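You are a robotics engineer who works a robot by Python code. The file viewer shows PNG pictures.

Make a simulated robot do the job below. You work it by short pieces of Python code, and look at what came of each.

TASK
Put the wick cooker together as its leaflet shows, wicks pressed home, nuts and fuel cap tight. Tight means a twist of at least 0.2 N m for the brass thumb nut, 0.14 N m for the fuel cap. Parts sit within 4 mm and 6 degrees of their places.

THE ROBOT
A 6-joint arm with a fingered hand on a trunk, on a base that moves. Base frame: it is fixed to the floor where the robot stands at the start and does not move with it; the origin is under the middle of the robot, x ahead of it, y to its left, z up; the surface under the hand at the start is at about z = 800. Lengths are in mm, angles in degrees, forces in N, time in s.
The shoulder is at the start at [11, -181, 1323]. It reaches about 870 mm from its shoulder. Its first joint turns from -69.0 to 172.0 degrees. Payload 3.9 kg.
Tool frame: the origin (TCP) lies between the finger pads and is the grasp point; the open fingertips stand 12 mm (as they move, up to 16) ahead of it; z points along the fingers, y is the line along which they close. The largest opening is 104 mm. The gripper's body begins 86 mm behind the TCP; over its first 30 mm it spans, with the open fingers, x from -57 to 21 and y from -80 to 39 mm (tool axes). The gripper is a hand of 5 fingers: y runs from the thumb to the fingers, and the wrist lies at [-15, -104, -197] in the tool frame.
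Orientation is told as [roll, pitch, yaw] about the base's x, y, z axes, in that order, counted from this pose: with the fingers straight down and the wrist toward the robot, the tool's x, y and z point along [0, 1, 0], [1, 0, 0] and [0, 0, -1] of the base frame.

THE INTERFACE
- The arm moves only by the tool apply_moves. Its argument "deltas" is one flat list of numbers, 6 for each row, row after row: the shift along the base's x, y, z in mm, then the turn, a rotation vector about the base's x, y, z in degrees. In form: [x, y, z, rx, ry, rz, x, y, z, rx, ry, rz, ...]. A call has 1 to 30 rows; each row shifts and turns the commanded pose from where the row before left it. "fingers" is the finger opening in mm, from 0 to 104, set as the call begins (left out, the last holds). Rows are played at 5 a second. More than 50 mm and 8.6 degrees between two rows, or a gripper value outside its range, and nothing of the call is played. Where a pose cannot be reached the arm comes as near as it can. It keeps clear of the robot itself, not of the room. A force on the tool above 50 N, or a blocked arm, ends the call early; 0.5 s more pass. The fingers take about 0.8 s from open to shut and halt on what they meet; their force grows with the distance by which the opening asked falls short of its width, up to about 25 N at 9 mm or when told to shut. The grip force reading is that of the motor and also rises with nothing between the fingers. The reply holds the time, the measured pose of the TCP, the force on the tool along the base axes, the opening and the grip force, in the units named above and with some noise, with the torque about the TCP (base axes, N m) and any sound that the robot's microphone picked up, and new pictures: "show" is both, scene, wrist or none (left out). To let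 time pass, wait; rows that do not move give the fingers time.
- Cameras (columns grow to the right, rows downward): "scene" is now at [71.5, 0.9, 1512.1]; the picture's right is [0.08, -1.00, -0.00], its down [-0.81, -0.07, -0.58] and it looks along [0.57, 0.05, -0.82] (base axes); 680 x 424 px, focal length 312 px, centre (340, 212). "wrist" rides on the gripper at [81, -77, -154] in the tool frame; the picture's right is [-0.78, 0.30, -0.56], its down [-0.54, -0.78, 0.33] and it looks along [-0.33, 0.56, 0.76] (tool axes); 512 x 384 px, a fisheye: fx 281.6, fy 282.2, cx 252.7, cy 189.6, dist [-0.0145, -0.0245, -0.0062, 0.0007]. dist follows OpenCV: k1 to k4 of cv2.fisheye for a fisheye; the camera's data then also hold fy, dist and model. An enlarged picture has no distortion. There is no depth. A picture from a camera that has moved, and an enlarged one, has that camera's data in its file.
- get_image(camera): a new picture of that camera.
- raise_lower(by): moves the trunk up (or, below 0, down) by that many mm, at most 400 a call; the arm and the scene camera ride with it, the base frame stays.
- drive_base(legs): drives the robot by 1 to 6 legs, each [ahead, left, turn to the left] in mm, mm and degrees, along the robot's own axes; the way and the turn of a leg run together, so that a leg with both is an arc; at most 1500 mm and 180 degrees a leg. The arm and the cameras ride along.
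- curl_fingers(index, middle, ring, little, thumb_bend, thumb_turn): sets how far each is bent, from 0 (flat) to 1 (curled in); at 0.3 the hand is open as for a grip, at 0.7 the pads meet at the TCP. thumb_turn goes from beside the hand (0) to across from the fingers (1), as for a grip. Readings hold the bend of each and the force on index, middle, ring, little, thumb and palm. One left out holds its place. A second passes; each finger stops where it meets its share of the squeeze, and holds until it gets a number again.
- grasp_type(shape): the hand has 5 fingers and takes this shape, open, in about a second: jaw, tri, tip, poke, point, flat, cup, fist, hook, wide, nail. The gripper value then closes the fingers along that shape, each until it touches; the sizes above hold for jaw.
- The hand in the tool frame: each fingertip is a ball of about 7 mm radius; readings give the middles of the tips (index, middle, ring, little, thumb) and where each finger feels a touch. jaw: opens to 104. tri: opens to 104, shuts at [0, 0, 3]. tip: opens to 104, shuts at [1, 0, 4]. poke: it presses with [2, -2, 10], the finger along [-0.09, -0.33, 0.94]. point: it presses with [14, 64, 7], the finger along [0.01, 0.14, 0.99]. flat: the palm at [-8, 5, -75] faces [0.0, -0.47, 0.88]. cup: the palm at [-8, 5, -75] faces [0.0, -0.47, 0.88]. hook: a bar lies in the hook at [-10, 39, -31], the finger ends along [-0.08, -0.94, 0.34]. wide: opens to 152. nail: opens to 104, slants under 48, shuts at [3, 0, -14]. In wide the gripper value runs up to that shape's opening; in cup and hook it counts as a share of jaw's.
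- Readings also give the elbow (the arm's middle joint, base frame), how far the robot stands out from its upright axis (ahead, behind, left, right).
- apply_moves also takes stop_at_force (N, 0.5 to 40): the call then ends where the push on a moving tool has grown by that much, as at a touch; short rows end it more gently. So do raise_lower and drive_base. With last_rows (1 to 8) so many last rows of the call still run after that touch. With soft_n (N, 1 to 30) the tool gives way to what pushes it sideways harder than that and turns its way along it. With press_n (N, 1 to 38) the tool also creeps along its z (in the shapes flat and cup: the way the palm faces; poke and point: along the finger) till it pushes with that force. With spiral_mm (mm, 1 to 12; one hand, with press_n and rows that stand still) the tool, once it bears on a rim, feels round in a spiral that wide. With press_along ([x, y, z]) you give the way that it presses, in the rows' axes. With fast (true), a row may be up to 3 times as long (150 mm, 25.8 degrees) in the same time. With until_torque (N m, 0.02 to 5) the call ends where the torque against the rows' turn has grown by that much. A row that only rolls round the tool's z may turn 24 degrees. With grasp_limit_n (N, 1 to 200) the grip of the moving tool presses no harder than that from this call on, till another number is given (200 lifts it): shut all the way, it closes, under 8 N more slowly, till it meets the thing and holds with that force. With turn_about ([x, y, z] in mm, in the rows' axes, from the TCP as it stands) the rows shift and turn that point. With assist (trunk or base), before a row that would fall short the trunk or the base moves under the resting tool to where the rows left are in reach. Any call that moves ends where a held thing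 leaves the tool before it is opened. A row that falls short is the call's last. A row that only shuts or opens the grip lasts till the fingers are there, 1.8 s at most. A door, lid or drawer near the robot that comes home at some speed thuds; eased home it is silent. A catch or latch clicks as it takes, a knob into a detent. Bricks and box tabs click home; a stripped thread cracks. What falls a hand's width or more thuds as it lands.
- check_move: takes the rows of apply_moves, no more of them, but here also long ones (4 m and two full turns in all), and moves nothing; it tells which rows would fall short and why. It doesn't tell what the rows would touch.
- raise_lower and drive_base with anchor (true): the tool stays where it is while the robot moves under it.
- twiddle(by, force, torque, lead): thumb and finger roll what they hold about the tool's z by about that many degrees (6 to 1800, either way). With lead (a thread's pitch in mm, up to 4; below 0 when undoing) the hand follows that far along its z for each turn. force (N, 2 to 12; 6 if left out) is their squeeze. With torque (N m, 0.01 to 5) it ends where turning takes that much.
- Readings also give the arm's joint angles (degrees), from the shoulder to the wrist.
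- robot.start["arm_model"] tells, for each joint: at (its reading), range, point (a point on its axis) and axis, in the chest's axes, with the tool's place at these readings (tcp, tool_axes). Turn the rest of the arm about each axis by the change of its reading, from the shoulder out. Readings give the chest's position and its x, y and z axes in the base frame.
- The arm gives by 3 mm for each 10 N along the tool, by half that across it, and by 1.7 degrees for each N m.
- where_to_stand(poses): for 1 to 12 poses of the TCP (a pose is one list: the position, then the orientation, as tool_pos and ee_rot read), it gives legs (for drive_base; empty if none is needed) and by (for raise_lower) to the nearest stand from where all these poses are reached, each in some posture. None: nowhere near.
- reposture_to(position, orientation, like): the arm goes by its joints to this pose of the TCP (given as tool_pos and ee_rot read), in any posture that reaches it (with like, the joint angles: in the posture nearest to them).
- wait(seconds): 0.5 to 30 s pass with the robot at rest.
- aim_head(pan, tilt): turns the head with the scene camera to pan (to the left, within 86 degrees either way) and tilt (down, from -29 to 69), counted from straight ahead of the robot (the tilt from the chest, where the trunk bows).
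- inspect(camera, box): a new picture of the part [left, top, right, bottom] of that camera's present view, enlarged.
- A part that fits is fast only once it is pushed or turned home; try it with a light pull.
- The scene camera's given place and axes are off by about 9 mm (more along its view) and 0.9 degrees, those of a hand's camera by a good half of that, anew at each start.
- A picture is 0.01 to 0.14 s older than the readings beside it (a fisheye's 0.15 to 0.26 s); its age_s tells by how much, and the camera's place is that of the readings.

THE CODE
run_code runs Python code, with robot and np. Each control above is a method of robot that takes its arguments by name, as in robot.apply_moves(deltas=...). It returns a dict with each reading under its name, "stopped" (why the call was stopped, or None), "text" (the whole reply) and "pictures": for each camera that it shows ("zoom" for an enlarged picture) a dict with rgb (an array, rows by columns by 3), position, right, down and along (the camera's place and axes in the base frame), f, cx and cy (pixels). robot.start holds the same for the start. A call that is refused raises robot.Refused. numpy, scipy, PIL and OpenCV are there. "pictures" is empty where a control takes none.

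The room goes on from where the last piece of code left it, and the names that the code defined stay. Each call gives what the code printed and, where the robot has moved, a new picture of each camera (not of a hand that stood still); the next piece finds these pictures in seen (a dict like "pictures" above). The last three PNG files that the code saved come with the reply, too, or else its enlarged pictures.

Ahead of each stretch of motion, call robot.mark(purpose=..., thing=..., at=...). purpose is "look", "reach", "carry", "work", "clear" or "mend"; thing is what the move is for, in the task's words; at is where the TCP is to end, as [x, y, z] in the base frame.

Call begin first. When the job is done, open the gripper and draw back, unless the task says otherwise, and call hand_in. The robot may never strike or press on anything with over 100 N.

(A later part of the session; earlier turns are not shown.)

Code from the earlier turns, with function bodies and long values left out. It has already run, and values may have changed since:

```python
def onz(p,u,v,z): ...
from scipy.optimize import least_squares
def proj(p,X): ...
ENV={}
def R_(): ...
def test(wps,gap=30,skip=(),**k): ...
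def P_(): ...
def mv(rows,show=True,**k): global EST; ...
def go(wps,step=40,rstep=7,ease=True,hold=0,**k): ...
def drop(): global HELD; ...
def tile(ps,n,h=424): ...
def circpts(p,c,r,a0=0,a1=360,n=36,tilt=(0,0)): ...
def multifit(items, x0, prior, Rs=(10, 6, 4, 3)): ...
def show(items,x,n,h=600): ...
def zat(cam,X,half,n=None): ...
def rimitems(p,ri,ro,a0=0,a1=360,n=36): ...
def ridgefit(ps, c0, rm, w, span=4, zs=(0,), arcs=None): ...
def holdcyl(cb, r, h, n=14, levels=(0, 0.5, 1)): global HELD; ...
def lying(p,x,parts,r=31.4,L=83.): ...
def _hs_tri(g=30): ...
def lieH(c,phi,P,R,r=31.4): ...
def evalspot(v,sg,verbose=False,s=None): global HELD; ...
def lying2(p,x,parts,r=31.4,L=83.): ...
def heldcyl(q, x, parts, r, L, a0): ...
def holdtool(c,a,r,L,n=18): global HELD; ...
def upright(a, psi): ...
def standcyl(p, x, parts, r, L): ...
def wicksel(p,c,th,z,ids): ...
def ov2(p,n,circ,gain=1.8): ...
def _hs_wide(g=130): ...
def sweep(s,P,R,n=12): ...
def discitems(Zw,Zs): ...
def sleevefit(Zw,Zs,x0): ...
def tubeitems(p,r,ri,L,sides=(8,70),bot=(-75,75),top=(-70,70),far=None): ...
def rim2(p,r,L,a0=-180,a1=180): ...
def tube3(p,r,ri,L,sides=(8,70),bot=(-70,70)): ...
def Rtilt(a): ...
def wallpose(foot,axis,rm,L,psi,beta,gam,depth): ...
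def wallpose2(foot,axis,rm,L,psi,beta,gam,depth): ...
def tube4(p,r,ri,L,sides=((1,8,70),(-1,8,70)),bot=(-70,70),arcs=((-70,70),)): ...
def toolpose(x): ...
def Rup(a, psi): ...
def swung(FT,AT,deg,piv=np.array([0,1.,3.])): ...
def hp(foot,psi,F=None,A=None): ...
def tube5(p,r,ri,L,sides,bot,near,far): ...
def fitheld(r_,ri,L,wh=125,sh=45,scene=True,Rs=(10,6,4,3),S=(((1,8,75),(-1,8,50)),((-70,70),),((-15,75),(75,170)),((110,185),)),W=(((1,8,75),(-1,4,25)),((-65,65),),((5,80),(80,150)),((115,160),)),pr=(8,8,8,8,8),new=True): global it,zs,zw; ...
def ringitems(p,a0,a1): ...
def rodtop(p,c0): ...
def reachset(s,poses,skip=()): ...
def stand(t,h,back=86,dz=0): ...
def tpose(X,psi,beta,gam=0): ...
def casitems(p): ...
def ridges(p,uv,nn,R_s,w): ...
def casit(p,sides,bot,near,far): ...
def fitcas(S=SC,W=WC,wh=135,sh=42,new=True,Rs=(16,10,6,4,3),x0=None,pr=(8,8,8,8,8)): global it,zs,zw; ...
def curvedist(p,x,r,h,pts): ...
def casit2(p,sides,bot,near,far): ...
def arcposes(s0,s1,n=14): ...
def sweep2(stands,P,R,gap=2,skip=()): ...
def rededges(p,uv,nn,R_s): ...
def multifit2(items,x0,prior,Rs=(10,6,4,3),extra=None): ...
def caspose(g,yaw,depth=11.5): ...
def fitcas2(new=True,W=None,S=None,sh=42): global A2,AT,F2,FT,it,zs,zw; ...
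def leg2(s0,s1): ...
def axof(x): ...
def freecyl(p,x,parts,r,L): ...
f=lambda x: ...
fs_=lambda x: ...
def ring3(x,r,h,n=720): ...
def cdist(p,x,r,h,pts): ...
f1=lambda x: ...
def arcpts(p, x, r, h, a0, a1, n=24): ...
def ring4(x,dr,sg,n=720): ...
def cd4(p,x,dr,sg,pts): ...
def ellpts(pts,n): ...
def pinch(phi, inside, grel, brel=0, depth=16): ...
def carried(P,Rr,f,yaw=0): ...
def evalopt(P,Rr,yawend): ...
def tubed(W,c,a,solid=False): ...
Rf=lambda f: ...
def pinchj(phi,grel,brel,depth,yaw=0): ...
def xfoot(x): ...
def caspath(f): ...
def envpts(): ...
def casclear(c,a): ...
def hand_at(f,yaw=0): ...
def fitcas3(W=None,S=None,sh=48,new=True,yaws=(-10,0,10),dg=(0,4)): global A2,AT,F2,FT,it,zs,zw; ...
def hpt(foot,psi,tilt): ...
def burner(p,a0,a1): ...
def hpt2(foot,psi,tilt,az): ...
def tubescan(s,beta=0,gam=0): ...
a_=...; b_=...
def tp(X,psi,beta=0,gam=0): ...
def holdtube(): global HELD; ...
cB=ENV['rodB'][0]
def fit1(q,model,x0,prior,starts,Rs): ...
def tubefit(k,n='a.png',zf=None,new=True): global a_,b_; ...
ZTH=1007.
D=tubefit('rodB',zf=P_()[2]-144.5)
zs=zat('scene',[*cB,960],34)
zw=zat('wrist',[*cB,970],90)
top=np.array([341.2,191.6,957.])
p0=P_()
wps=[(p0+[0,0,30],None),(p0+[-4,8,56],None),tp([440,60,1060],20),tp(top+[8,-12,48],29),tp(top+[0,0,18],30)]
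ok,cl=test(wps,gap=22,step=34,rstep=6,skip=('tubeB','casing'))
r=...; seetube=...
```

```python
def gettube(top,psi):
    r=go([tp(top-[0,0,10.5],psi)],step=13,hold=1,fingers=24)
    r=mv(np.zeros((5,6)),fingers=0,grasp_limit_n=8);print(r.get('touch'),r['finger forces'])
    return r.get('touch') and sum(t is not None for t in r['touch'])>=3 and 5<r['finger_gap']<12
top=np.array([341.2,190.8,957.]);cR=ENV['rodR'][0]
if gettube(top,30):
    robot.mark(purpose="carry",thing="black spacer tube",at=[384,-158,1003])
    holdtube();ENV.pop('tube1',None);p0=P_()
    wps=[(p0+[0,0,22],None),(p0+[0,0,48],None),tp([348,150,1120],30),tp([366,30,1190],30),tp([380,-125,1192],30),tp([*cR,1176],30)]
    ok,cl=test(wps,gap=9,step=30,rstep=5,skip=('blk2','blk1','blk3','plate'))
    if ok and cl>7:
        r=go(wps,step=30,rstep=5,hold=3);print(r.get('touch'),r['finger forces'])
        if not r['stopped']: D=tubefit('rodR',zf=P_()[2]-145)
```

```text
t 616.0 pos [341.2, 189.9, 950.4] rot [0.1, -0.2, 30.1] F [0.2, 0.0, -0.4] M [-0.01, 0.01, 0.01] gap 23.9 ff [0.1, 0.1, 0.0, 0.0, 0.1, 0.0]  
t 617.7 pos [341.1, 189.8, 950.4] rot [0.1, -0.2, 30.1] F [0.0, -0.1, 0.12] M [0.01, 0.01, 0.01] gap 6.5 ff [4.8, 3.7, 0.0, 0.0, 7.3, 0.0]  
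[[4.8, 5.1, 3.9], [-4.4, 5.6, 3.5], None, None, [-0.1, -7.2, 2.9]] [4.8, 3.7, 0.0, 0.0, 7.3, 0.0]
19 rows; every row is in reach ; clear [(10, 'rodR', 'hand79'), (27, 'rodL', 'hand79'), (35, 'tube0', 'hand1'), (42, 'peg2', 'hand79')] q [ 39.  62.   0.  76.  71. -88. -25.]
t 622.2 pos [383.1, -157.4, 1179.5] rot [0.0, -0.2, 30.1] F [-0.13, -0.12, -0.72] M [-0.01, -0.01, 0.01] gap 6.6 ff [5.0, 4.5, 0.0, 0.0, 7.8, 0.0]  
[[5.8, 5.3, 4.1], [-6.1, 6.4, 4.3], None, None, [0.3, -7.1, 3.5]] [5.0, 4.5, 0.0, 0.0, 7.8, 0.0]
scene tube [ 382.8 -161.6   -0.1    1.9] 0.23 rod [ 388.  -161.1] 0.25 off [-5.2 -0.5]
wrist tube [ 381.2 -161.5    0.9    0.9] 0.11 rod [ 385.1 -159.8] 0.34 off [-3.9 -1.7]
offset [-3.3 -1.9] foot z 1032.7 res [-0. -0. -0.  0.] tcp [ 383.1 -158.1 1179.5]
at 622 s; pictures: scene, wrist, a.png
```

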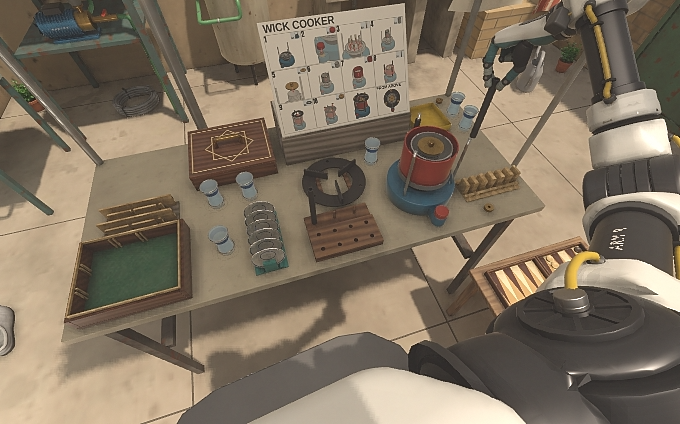

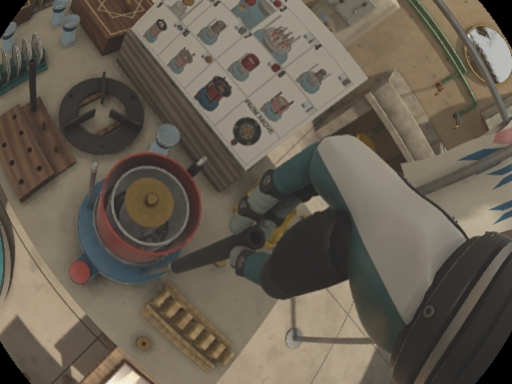

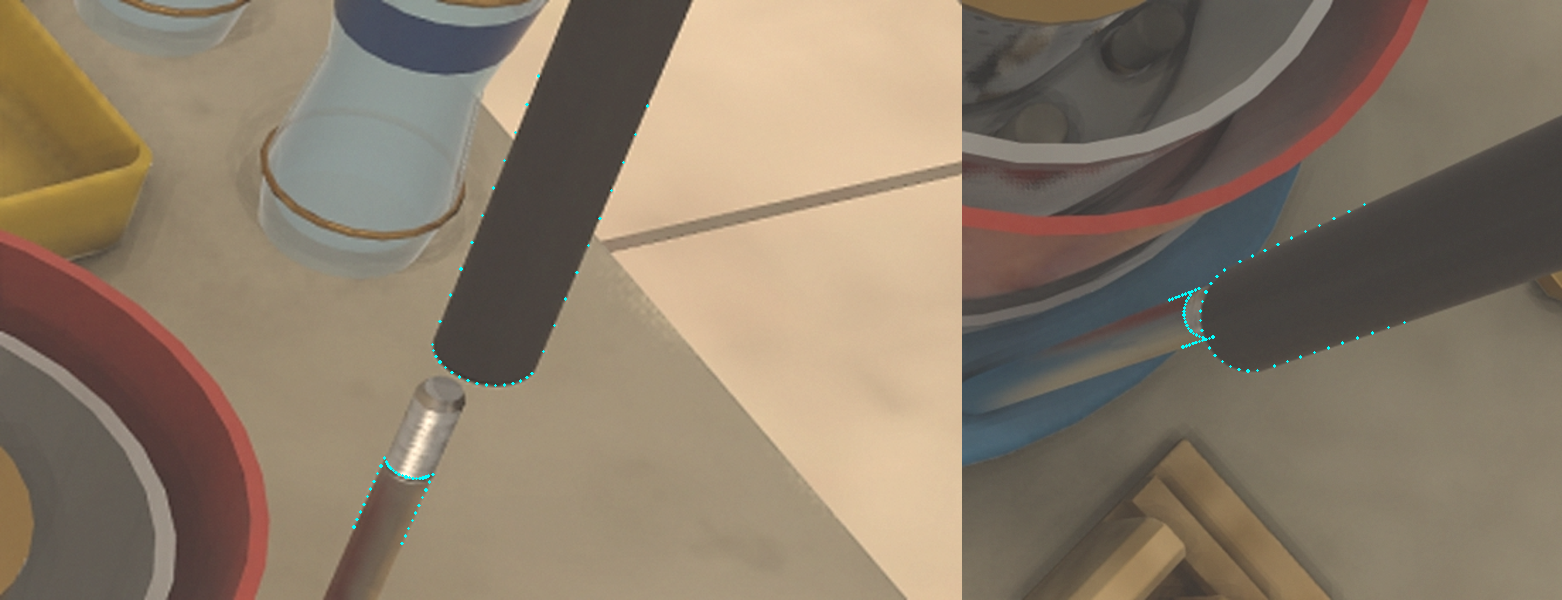

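```python
r=mv([[-D[0]*.6,-D[1]*.6,-1.5,0,0,0],[-D[0]*.4,-D[1]*.4,-1.5,0,0,0],[0]*6,[0]*6,[0]*6])
D=tubefit('rodR',zf=P_()[2]-146.5)
if np.linalg.norm(D[:2])<2.2:
    r=mv([[-D[0],-D[1],-1,0,0,0],[0,0,-3,0,0,0]]+[[0,0,-4.5,0,0,0]]*5,stop_at_force=2.5)
    print(r.get('touch'),r['finger forces'])
    zs=zat('scene',[*cR,1030],22);zw=zat('wrist',[*cR,1030],45);tile([zs,zw],'b.png',500)
```

```text
t 623.5 pos [385.9, -157.7, 1177.9] rot [0.1, -0.2, 30.1] F [0.02, -0.01, -1.11] M [0.01, 0.02, 0.02] gap 6.6 ff [4.9, 4.6, 0.1, 0.0, 7.7, 0.1]  
scene tube [ 387.3 -160.6    0.9    1.1] 0.17 rod [ 388.1 -161. ] 0.23 off [-0.7  0.4]
wrist tube [ 383.5 -159.7    0.1    1. ] 0.28 rod [ 382.6 -159.8] 0.22 off [0.9 0. ]
offset [ 1.2 -0.4] foot z 1029.1 res [-0.3 -0.2 -0.1  0.4] tcp [ 386.2 -156.7 1177. ]
t 625.0 pos [384.4, -156.8, 1168.4] rot [0.1, -0.2, 30.1] F [-0.6, -0.2, 0.3] M [0.0, 0.0, 0.0] gap 6.8 ff [5.3, 4.7, 0.0, 0.0, 8.1, 0.0] STOP stopped in row 5: the force on the tool changed by as much as was aske 
[[5.3, 4.5, 3.4], [-5.2, 5.9, 3.7], None, None, [0.2, -7.0, 2.8]] [5.3, 4.7, 0.0, 0.0, 8.1, 0.0]
at 625 s; pictures: scene, wrist, a.png, b.png
```

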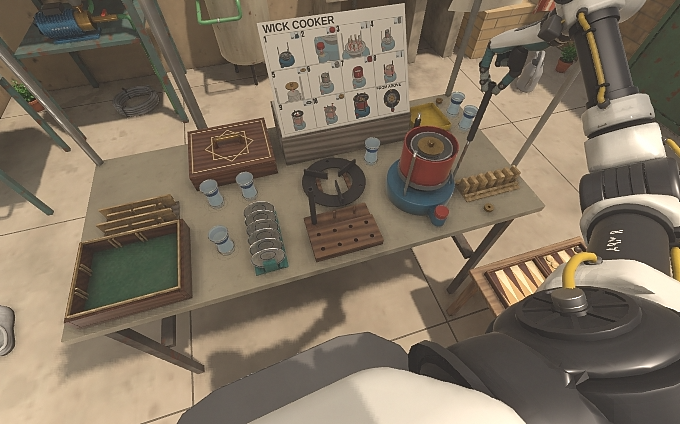

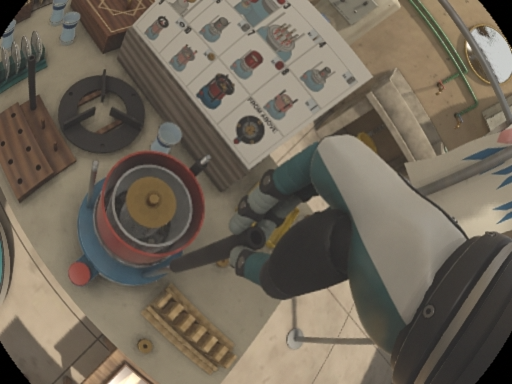

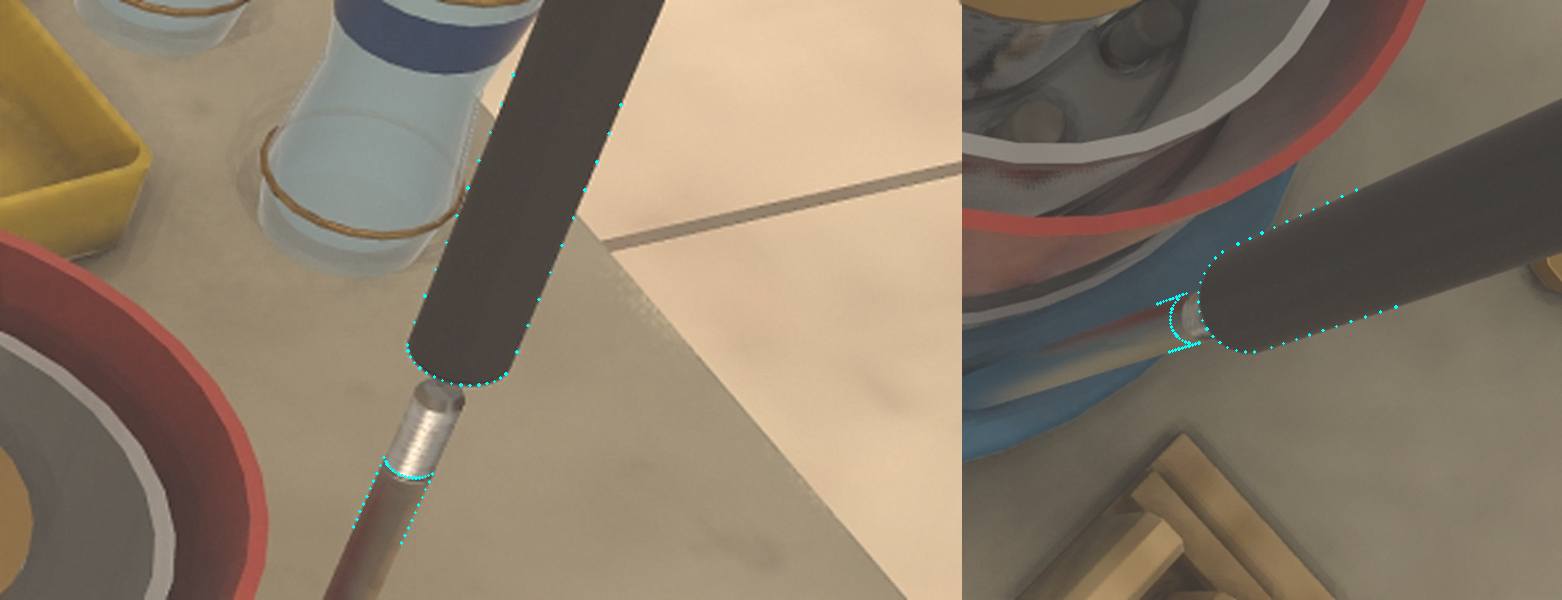

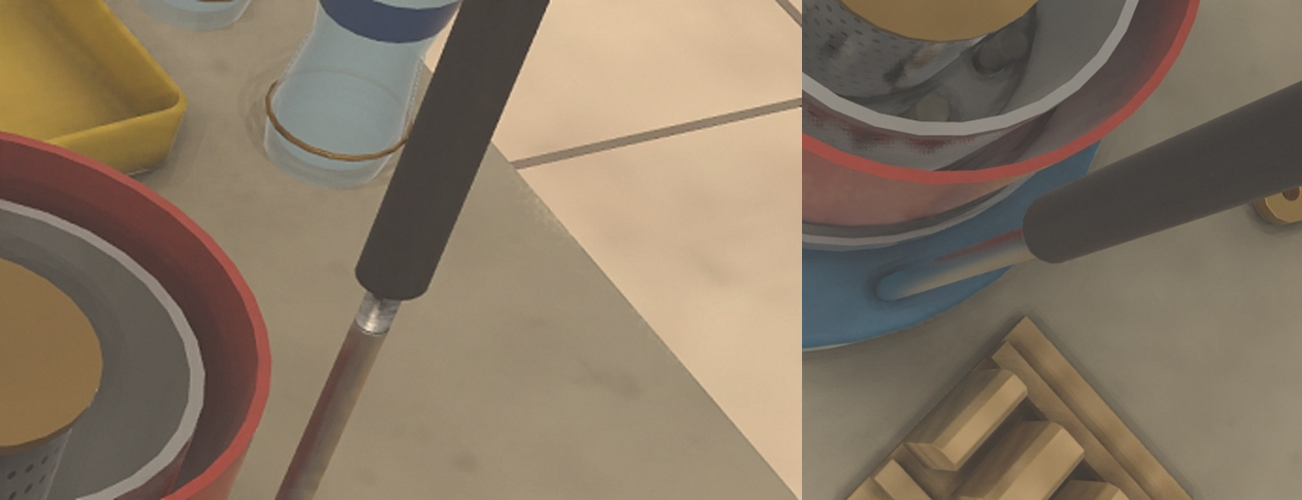

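```python
def tubefit(k,n='a.png',zf=None,new=True,rodw=None):
    global a_,b_
    c=ENV[k][0];p=P_();f0=np.r_[p[:2]+R_()[:2]@[0,1,0],p[2]-146 if zf is None else zf]
    if new: a_=zat('scene',[*c,1045],19);b_=zat('wrist',[*c,1045],36)
    al=[];obs=[]
    for q in (a_,b_):
        mt=(lambda q:lambda x:standcyl(q,[x[0],x[1],f0[2],x[2],x[3]],[('side',1,3,50),('side',-1,3,50),('arc',0,-75,75)],8,150))(q)
        x,e=fit1(q,mt,[*f0[:2],0,0],[10,10,3,3],[[a,b,-a*.4,-b*.4] for a in(-4,0,4) for b in(-4,0,4)],(14,8,5,3,2))
        mr=(lambda q:lambda y:standcyl(q,[y[0],y[1],ZTH,0,0],[('side',1,-24,-2),('side',-1,-24,-2),('arc',0,-60,60)],4,25))(q)
        if q is b_ and rodw is not None: y,er=multifit([(q,mr)],rodw,[.7,.7],(4,3,2))
        else: y,er=fit1(q,mr,c,[4,4],[[a,b] for a in(-2,0,2) for b in(-2,0,2)],(7,5,3,2))
        al+=[(q,(lambda m,v:lambda _:m(v))(mt,x)),(q,(lambda m,v:lambda _:m(v))(mr,y))];obs.append((q,np.r_[x[:2],f0[2]],np.r_[y,ZTH]))
        print(q['cam'],'tube',x.round(1),round(e,2),'rod',y.round(1),round(er,2),'off',(x[:2]-y).round(1))
    def g(D): return np.concatenate([(proj(q,Y+D)-proj(q,X))/np.linalg.norm(proj(q,X+np.array(q['right']))-proj(q,X)) for q,X,Y in obs])
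    s=least_squares(g,[0,0,25.]);show(al,0,n,600);print('offset',s.x[:2].round(1),'foot z',round(ZTH+s.x[2],1),'res',s.fun.round(1),'tcp',p.round(1));tubefit.rodw=obs[1][2][:2];return s.x
D=tubefit('rodR',zf=1023,rodw=[385.1,-159.8])
```

```text
scene tube [ 384.8 -158.6    1.2    0.9] 0.21 rod [ 388.1 -161.1] 0.21 off [-3.3  2.6]
wrist tube [ 382.  -156.6    1.4    0.3] 0.17 rod [ 385.6 -159.2] 1.07 off [-3.6  2.6]
offset [-3.6  2.7] foot z 1023.2 res [ 0.1  0.   0.  -0.1] tcp [ 384.4 -156.8 1168.4]
at 625 s; pictures: a.png
```

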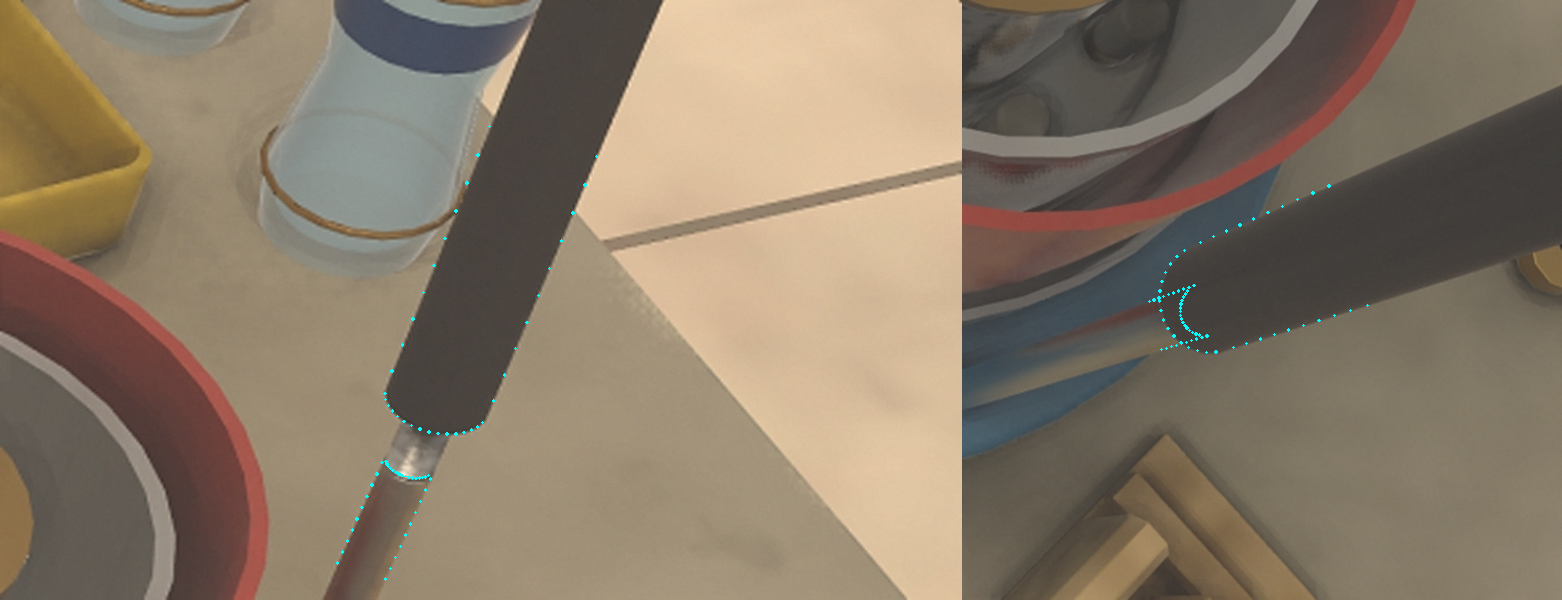

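```python
robot.mark(purpose="mend",thing="black spacer tube",at=[386,-159,1175])
r=mv([[0,0,4,0,0,0],[2.6,-1.6,2.5,0,0,0],[0]*6,[0]*6,[0]*6])
D=tubefit('rodR',zf=1030,rodw=[385.1,-159.8])
```

```text
t 626.0 pos [388.7, -159.0, 1173.8] rot [0.1, -0.2, 30.1] F [0.05, 0.04, -0.35] M [0.01, 0.03, -0.02] gap 6.8 ff [5.3, 4.7, 0.0, 0.0, 8.0, 0.0]  
scene tube [ 386.8 -160.5    1.5    0.9] 0.29 rod [ 388.  -161.2] 0.29 off [-1.2  0.7]
wrist tube [ 384.9 -160.     1.5    0.7] 0.05 rod [ 384.3 -159.5] 0.45 off [ 0.6 -0.5]
offset [ 1.2 -0.9] foot z 1027.9 res [-0.1 -0.1 -0.   0.2] tcp [ 387.6 -158.6 1174.5]
at 626 s; pictures: scene, wrist, a.png
```

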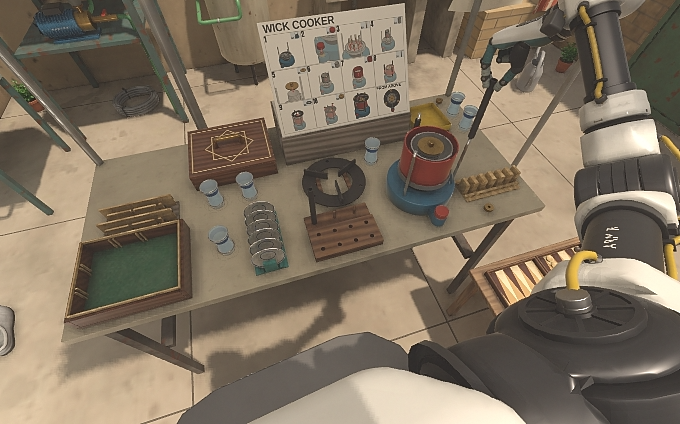

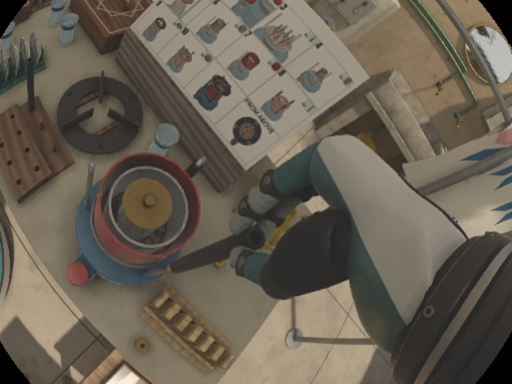

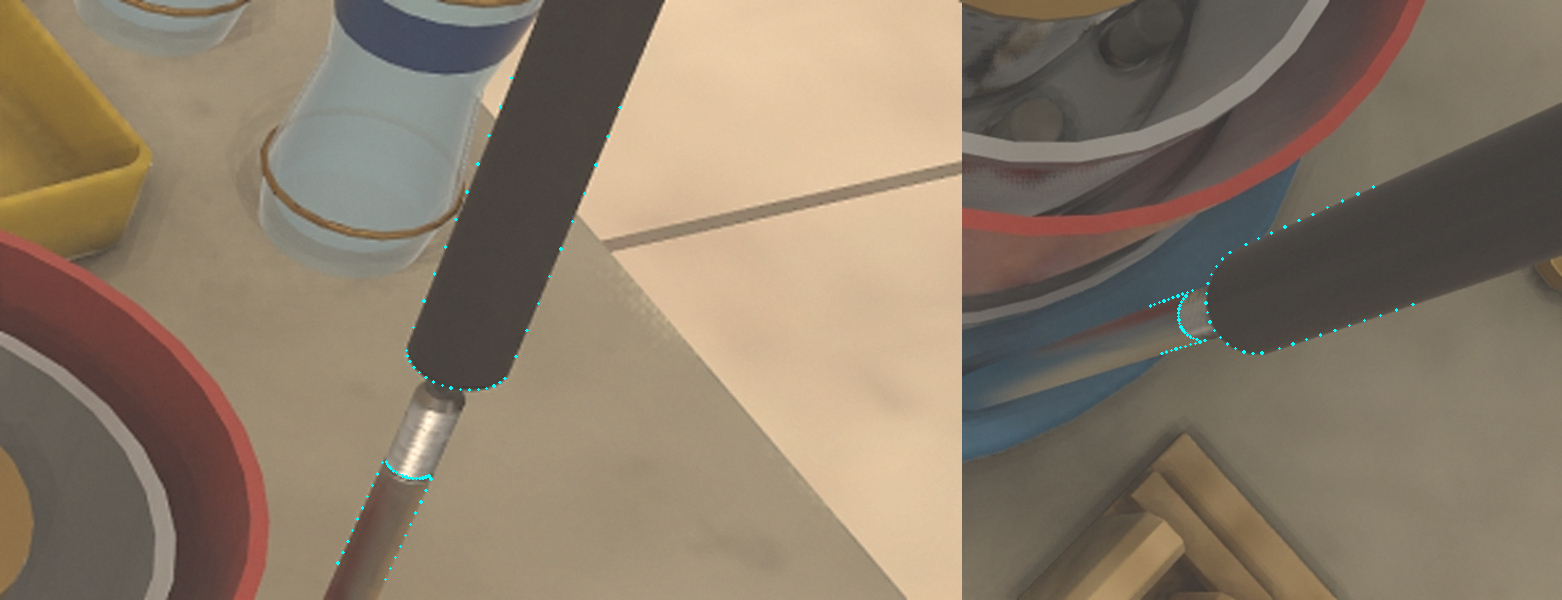

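```python
robot.mark(purpose="carry",thing="black spacer tube",at=[384,-159,1004])
r=mv([[0.2,0,-2,0,0,0],[0,0,-3,0,0,0]]+[[0,0,-4.5,0,0,0]]*5,stop_at_force=2.5)
print(r.get('touch'),r['finger forces'])
zs=zat('scene',[*cR,1030],22);zw=zat('wrist',[*cR,1030],45);tile([zs,zw],'b.png',500)
```

```text
t 627.4 pos [388.6, -160.2, 1166.0] rot [0.1, -0.2, 30.1] F [-0.7, -0.2, -1.5] M [-0.01, 0.01, 0.01] gap 6.8 ff [5.3, 4.7, 0.1, 0.1, 8.1, 0.0] STOP stopped in row 4: the force on the tool changed by as much as was aske 
[[5.6, 4.9, 3.6], [-6.5, 6.2, 3.5], None, None, [0.8, -7.5, 3.7]] [5.3, 4.7, 0.1, 0.1, 8.1, 0.0]
at 627 s; pictures: scene, wrist, b.png
```

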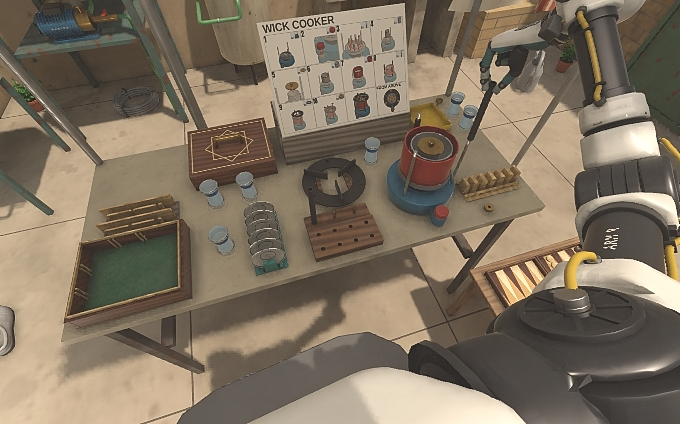

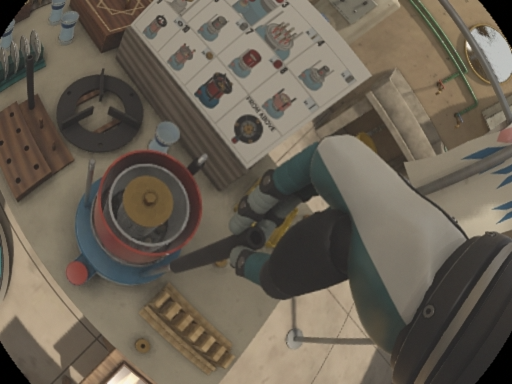

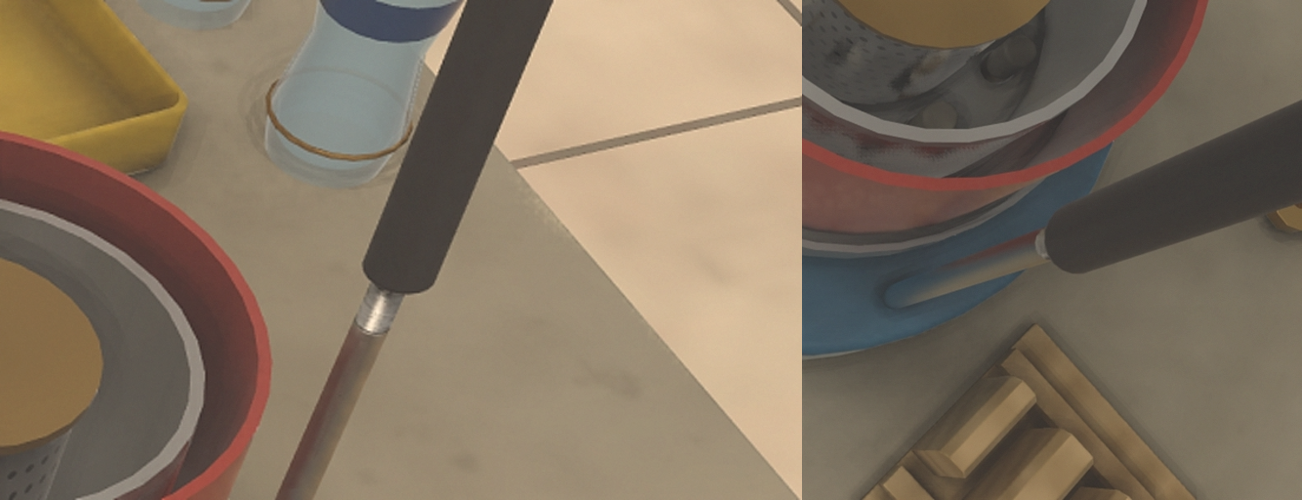

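```python
D=tubefit('rodR',zf=1021,rodw=[385.1,-159.8])
print([np.round(robot.inspect(camera='scene',box=[400,100,500,162]).get('wrist_force',0),1) for _ in range(1)])
```

```text
scene tube [ 388.7 -162.5   -0.2    1.9] 0.24 rod [ 388.1 -161.1] 0.28 off [ 0.6 -1.3]
wrist tube [ 386.4 -161.7    0.4    0.8] 0.16 rod [ 385.3 -160.4] 0.34 off [ 1.2 -1.3]
offset [ 1.1 -1.5] foot z 1020.7 res [-0.2 -0.1 -0.   0.2] tcp [ 388.6 -160.2 1166. ]
[np.int64(0)]
at 627 s; pictures: a.png
```

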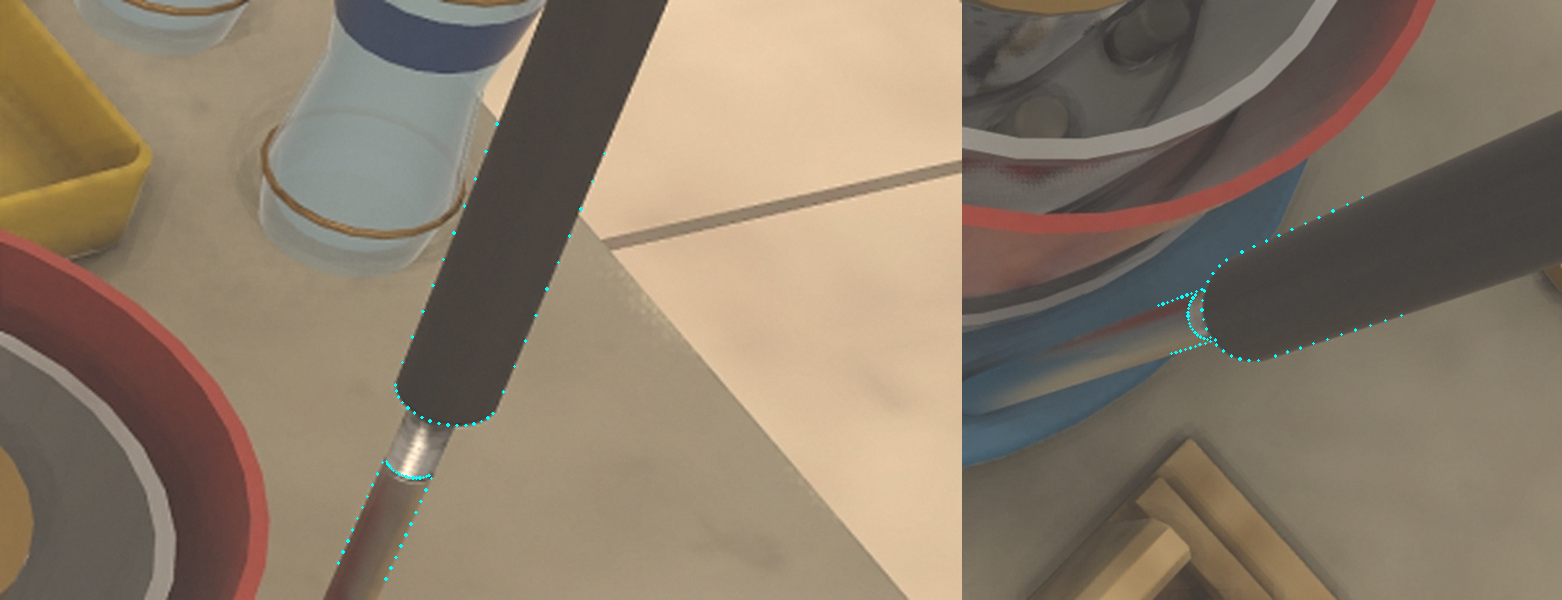

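```python
r=mv([[-.8,.9,-2,0,0,0],[0,0,-4,0,0,0]]+[[0,0,-5,0,0,0]]*3,stop_at_force=3.2)
print(r.get('touch'),r['finger forces'])
zs=zat('scene',[*cR,1030],22);zw=zat('wrist',[*cR,1030],45);tile([zs,zw],'b.png',500)
```

```text
t 629.4 pos [387.2, -156.5, 1146.3] rot [0.1, -0.2, 30.1] F [0.0, -0.6, -1.6] M [0.0, -0.05, -0.02] gap 6.8 ff [5.3, 4.9, 0.0, 0.0, 7.9, 0.1]  
[[5.1, 5.9, 4.0], [-5.7, 6.1, 3.7], None, None, [-0.1, -7.1, 2.6]] [5.3, 4.9, 0.0, 0.0, 7.9, 0.1]
at 629 s; pictures: scene, wrist, b.png
```

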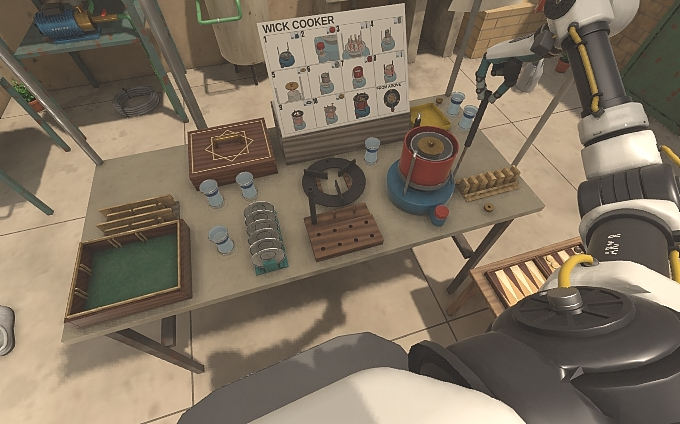

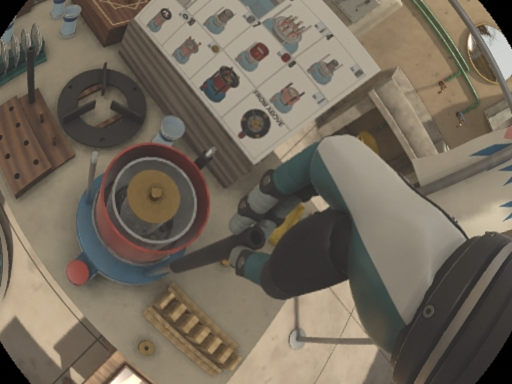

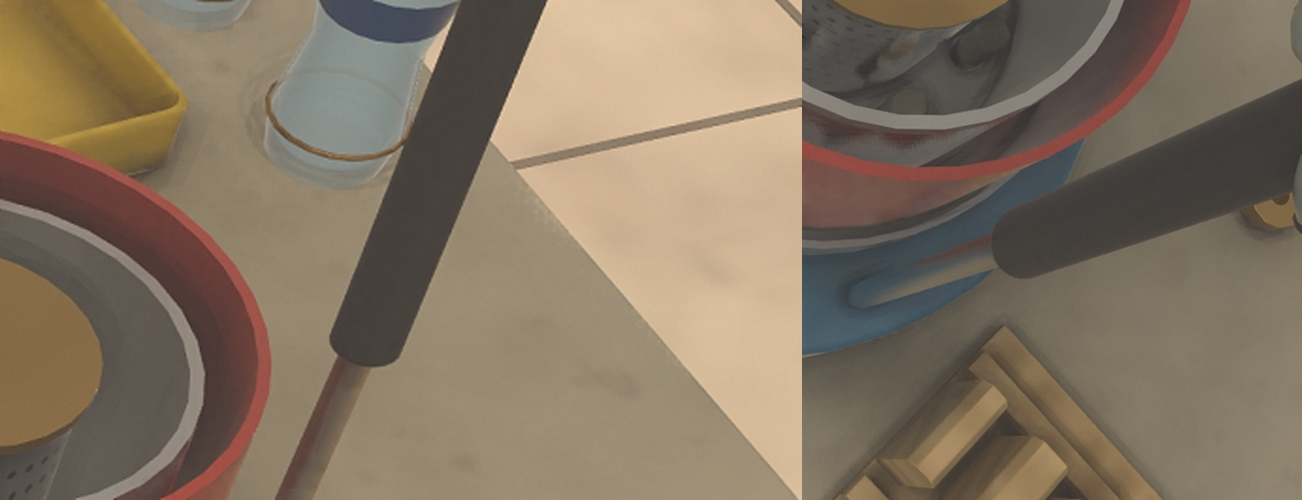

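```python
r=go([([385.0,-159.0,1085],None),([384.8,-159.2,1016],None)],step=26,hold=0)
r=mv([[0,0,-4,0,0,0],[0,0,-4,0,0,0],[0,0,-2.5,0,0,0]],stop_at_force=3.2)
print(r.get('touch'),r['finger forces'])
if P_()[2]<1012:
    robot.mark(purpose="clear",thing="black spacer tube",at=[385,-159,1052])
    r=mv([[0,0,.5,0,0,0],[0]*6],fingers=19);drop();print(r['finger forces'],r.get('touch'))
    ENV['tubeR']=(ENV['rodR'][0],8,1008)
    top=np.array([331.0,250.6,957.]);p0=P_()
    wps=[(p0+[0,0,30],None),(p0+[-2,10,56],None),tp([362,0,1066],34),tp(top+[4,-18,52],39),tp(top+[0,0,18],40)]
    ok,cl=test(wps,gap=22,step=34,rstep=6,skip=('tubeR','casing'))
    if ok and cl>1:
        robot.mark(purpose="reach",thing="black spacer tube",at=[331,250,950])
        r=go(wps,step=34,rstep=6,hold=3,fingers=26)
        xs_=seetube(top)
        tile([zat('scene',[413,-77,940],44)],'b.png',600)
```

```text
t 631.1 pos [383.7, -157.1, 1016.3] rot [0.0, -0.2, 30.1] F [-0.5, -2.4, -0.7] M [-0.02, -0.03, 0.01] gap 6.6 ff [4.7, 5.4, 0.1, 0.0, 8.0, 0.1]  
t 632.1 pos [383.5, -158.1, 1006.7] rot [0.1, -0.2, 30.1] F [-0.4, -0.9, -0.5] M [0.03, 0.02, -0.02] gap 5.2 ff [6.0, 6.1, 0.1, 0.0, 8.2, 0.1]  
[[5.0, 4.6, 3.2], [-5.4, 6.6, 5.5], None, None, [0.4, -7.7, 3.3]] [6.0, 6.1, 0.1, 0.0, 8.2, 0.1]
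t 633.7 pos [383.7, -157.3, 1006.7] rot [0.1, -0.2, 30.1] F [0.8, 0.1, 0.5] M [-0.01, -0.01, 0.02] gap 19.8 ff [0.0, 0.0, 0.0, 0.0, 0.1, 0.0]  
[0.0, 0.0, 0.0, 0.0, 0.1, 0.0] None
16 rows; every row is in reach ; clear [(6, 'rodR', 'hand34'), (11, 'tube0', 'hand34'), (25, 'tube0', 'hand0'), (27, 'outer', 'hand0')] q [ 22.  -3.   0. 100.  12. -88. -22.]
t 637.6 pos [330.7, 250.4, 980.5] rot [0.0, 0.2, 39.5] F [0.02, 0.29, -0.16] M [0.02, 0.01, 0.02] gap 24.8 ff [0.0, 0.0, 0.0, 0.1, 0.0, 0.1]  
scene [331.2 250.7] 0.34
wrist [331.1 249.9] 0.38
at 638 s; pictures: scene, wrist, a.png, b.png
```

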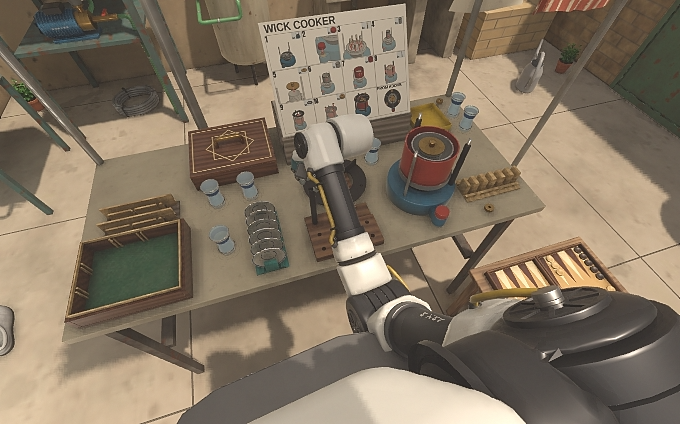

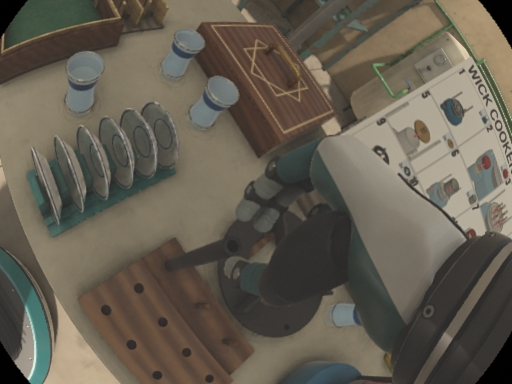

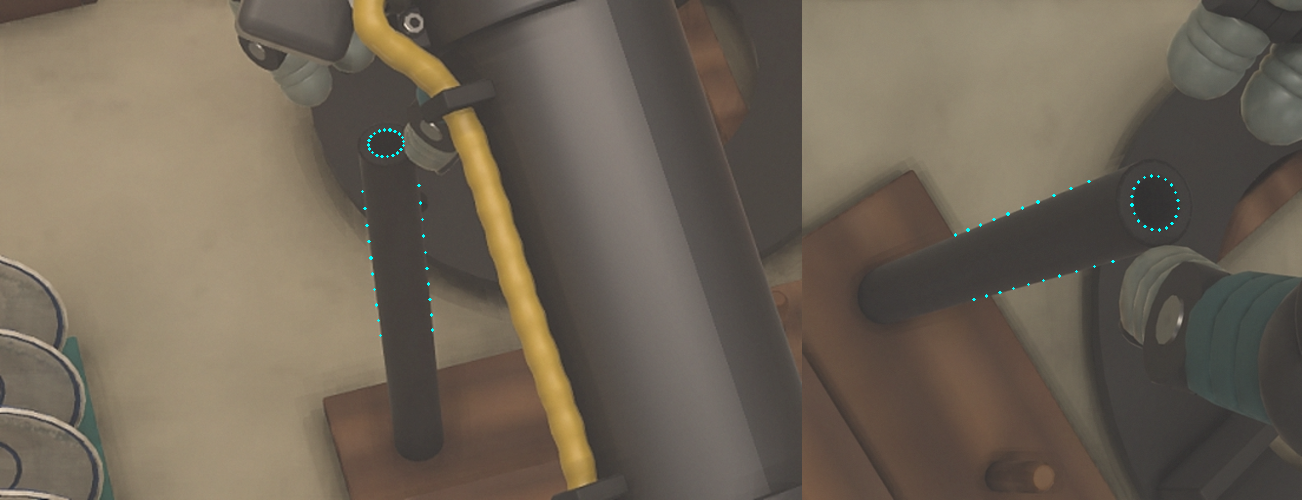

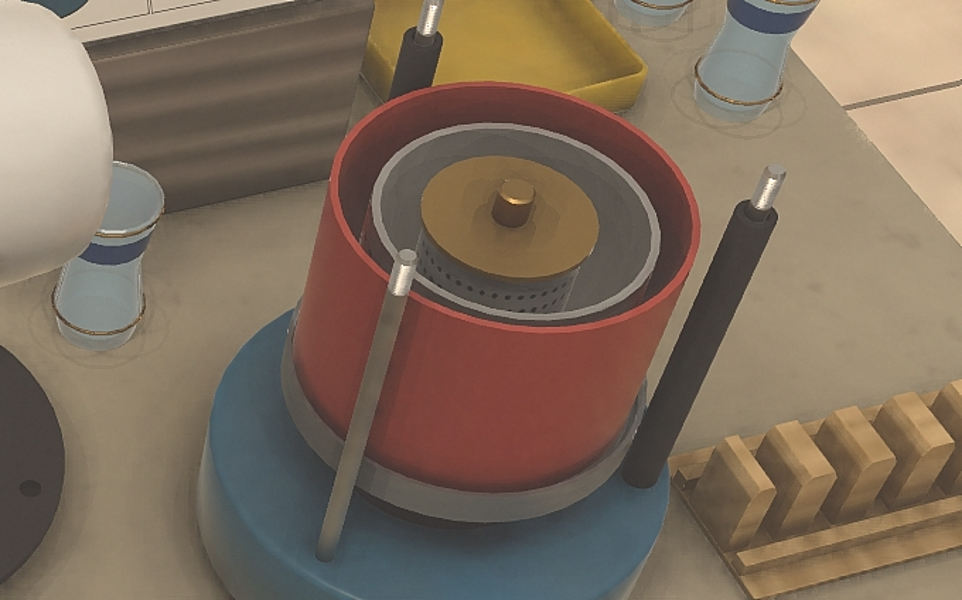

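```python
top=np.array([331.2,250.2,957.]);cL=ENV['rodL'][0]
if gettube(top,40):
    robot.mark(purpose="carry",thing="black spacer tube",at=[358,-11,1001])
    holdtube();ENV.pop('tube0',None);p0=P_()
    wps=[(p0+[0,0,22],None),(p0+[0,0,48],None),tp([336,200,1115],40),tp([351,60,1186],40),tp([cL[0]+1,cL[1]-.5,1177],40)]
    ok,cl=test(wps,gap=9,step=30,rstep=5,skip=('blk0','blk1','blk2','plate'))
    if ok and cl>7:
        r=go(wps,step=30,rstep=5,hold=3);print(r.get('touch'),r['finger forces'])
        if not r['stopped']: D=tubefit('rodL',zf=P_()[2]-146)
```

```text
t 638.8 pos [330.0, 250.6, 950.3] rot [-0.3, 0.0, 40.1] F [-1.1, -0.1, 0.0] M [0.01, -0.02, -0.01] gap 23.5 ff [0.1, 0.0, 0.0, 0.0, 0.0, 0.0]  
t 640.7 pos [330.0, 250.4, 950.3] rot [-0.3, 0.0, 40.1] F [0.13, 0.04, 0.09] M [0.01, 0.03, -0.01] gap 6.3 ff [3.0, 3.7, 0.0, 0.0, 6.2, 0.1]  
[[5.1, 7.1, 4.1], [-5.0, 7.5, 4.1], None, None, [-0.2, -6.0, 3.6]] [3.0, 3.7, 0.0, 0.0, 6.2, 0.1]
15 rows; every row is in reach ; clear [(12, 'rodL', 'hand79'), (47, 'casing', 'hand79'), (58, 'outer', 'hand79'), (64, 'blk4', 'hand79')] q [ 32.  55.   0. 101.  70. -92. -11.]
t 644.5 pos [359.0, -12.5, 1180.5] rot [0.2, -0.3, 40.1] F [0.2, 0.1, -0.44] M [0.01, 0.02, -0.02] gap 7.6 ff [4.0, 5.5, 0.0, 0.0, 7.9, 0.1]  
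[[6.3, 6.6, 3.4], [-4.9, 8.3, 5.1], None, None, [0.2, -5.3, 2.5]] [4.0, 5.5, 0.0, 0.0, 7.9, 0.1]
scene tube [363.6  -8.9  -0.4  -0.4] 0.28 rod [355.9 -10.5] 0.26 off [7.7 1.6]
wrist tube [359.6  -8.2  -0.2  -0.9] 0.3 rod [357.1 -10.8] 0.75 off [2.5 2.6]
offset [1.1 3.6] foot z 1040.1 res [ 1.   0.6  0.2 -1.1] tcp [ 358.6  -12.4 1180.5]
at 645 s; pictures: scene, wrist, a.png
```

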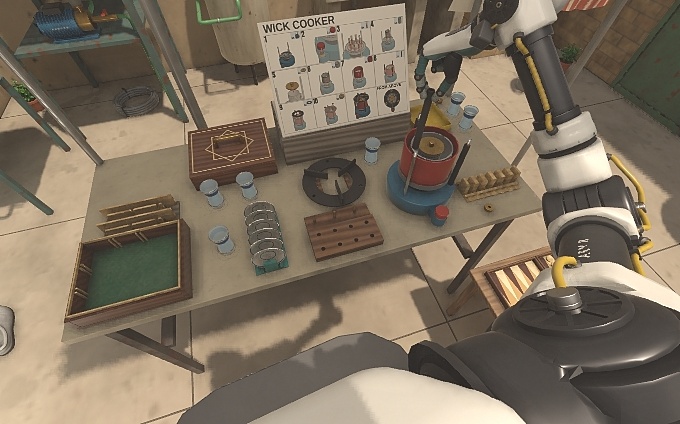

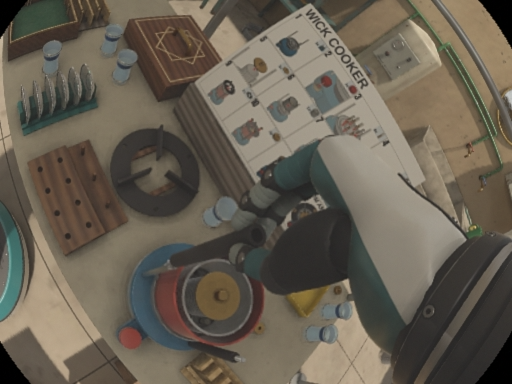

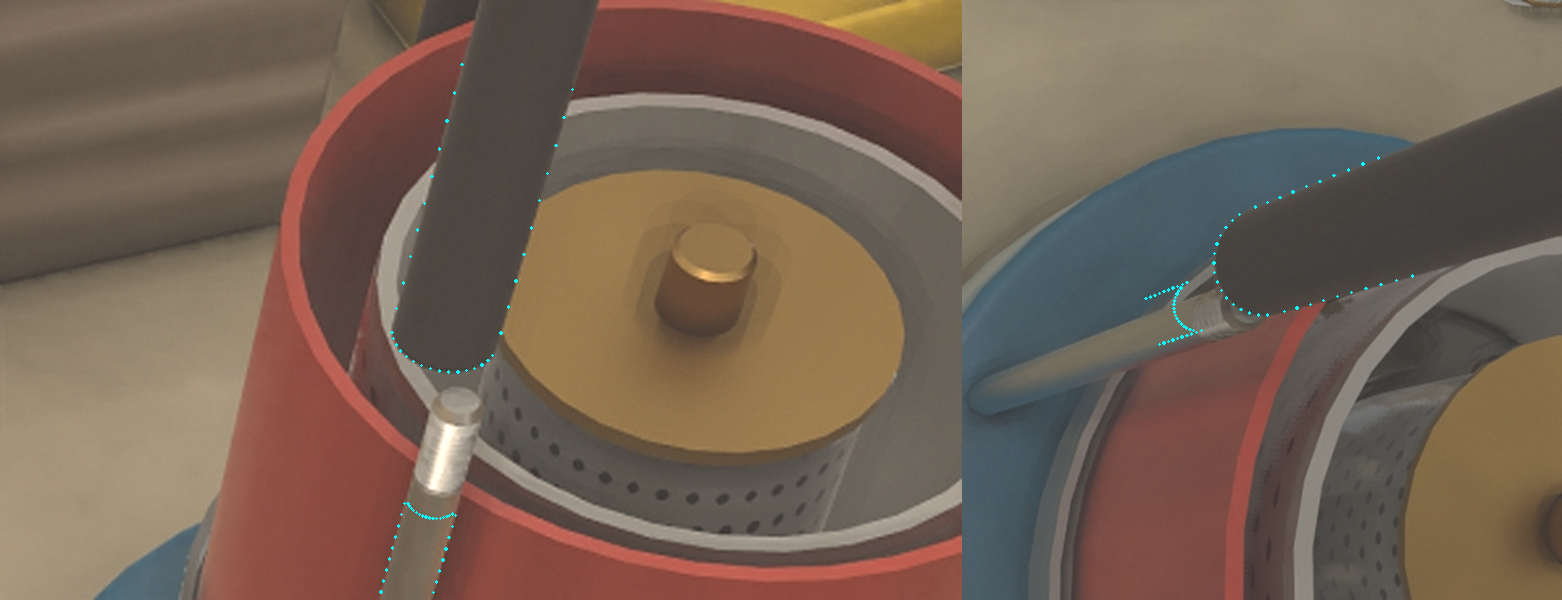

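```python
def tubefit(k,rods,rodw,n='a.png',zf=None,new=True):
    global a_,b_
    c=ENV[k][0];p=P_();f0=np.r_[p[:2]+R_()[:2]@[0,1,0],p[2]-146 if zf is None else zf]
    if new: a_=zat('scene',[*c,1040],19);b_=zat('wrist',[*c,1040],30)
    al=[];obs=[]
    for q,y0 in ((a_,rods),(b_,rodw)):
        mt=(lambda q:lambda x:standcyl(q,[x[0],x[1],f0[2],x[2],x[3]],[('side',1,3,40),('side',-1,3,40),('arc',0,-75,75)],8,150))(q)
        x,e=fit1(q,mt,[*f0[:2],0,0],[10,10,3,3],[[a,b,-a*.4,-b*.4] for a in(-4,0,4) for b in(-4,0,4)],(14,8,5,3,2))
        mr=(lambda q:lambda y:standcyl(q,[y[0],y[1],ZTH,0,0],[('side',1,-40,-12),('side',-1,-24,-2),('arc',0,-60,60)],4,25))(q)
        y,er=multifit([(q,mr)],y0,[1,1],(6,4,3,2))
        al+=[(q,(lambda m,v:lambda _:m(v))(mt,x)),(q,(lambda m,v:lambda _:m(v))(mr,y))];obs.append((q,np.r_[x[:2],f0[2]],np.r_[y,ZTH]))
        print(q['cam'],'tube',x.round(1),round(e,2),'rod',y.round(1),round(er,2),'off',(x[:2]-y).round(1))
    def g(D): return np.concatenate([(proj(q,Y+D)-proj(q,X))/np.linalg.norm(proj(q,X+np.array(q['right']))-proj(q,X)) for q,X,Y in obs])
    s=least_squares(g,[0,0,25.]);show(al,0,n,600);print('offset',s.x[:2].round(1),'foot z',round(ZTH+s.x[2],1),'res',s.fun.round(1),'tcp',p.round(1));tubefit.rod=[o[2][:2] for o in obs];return s.x
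y0=onz(b_,(1212-962)/600*512,316/600*512,ZTH)[:2];print(y0)
D=tubefit('rodL',[361.7,-13.3],y0,zf=P_()[2]-146,new=False)
```

```text
[358.4 -13.3]
scene tube [363.6  -8.9  -0.8  -0.1] 0.28 rod [361.5 -13.2] 0.33 off [2.1 4.3]
wrist tube [359.7  -8.2  -1.6  -0.8] 0.32 rod [359.  -13.1] 1.06 off [0.8 4.9]
offset [0.2 5.1] foot z 1036.3 res [ 0.1  0.1  0.  -0.1] tcp [ 358.6  -12.4 1180.5]
at 645 s; pictures: a.png
```

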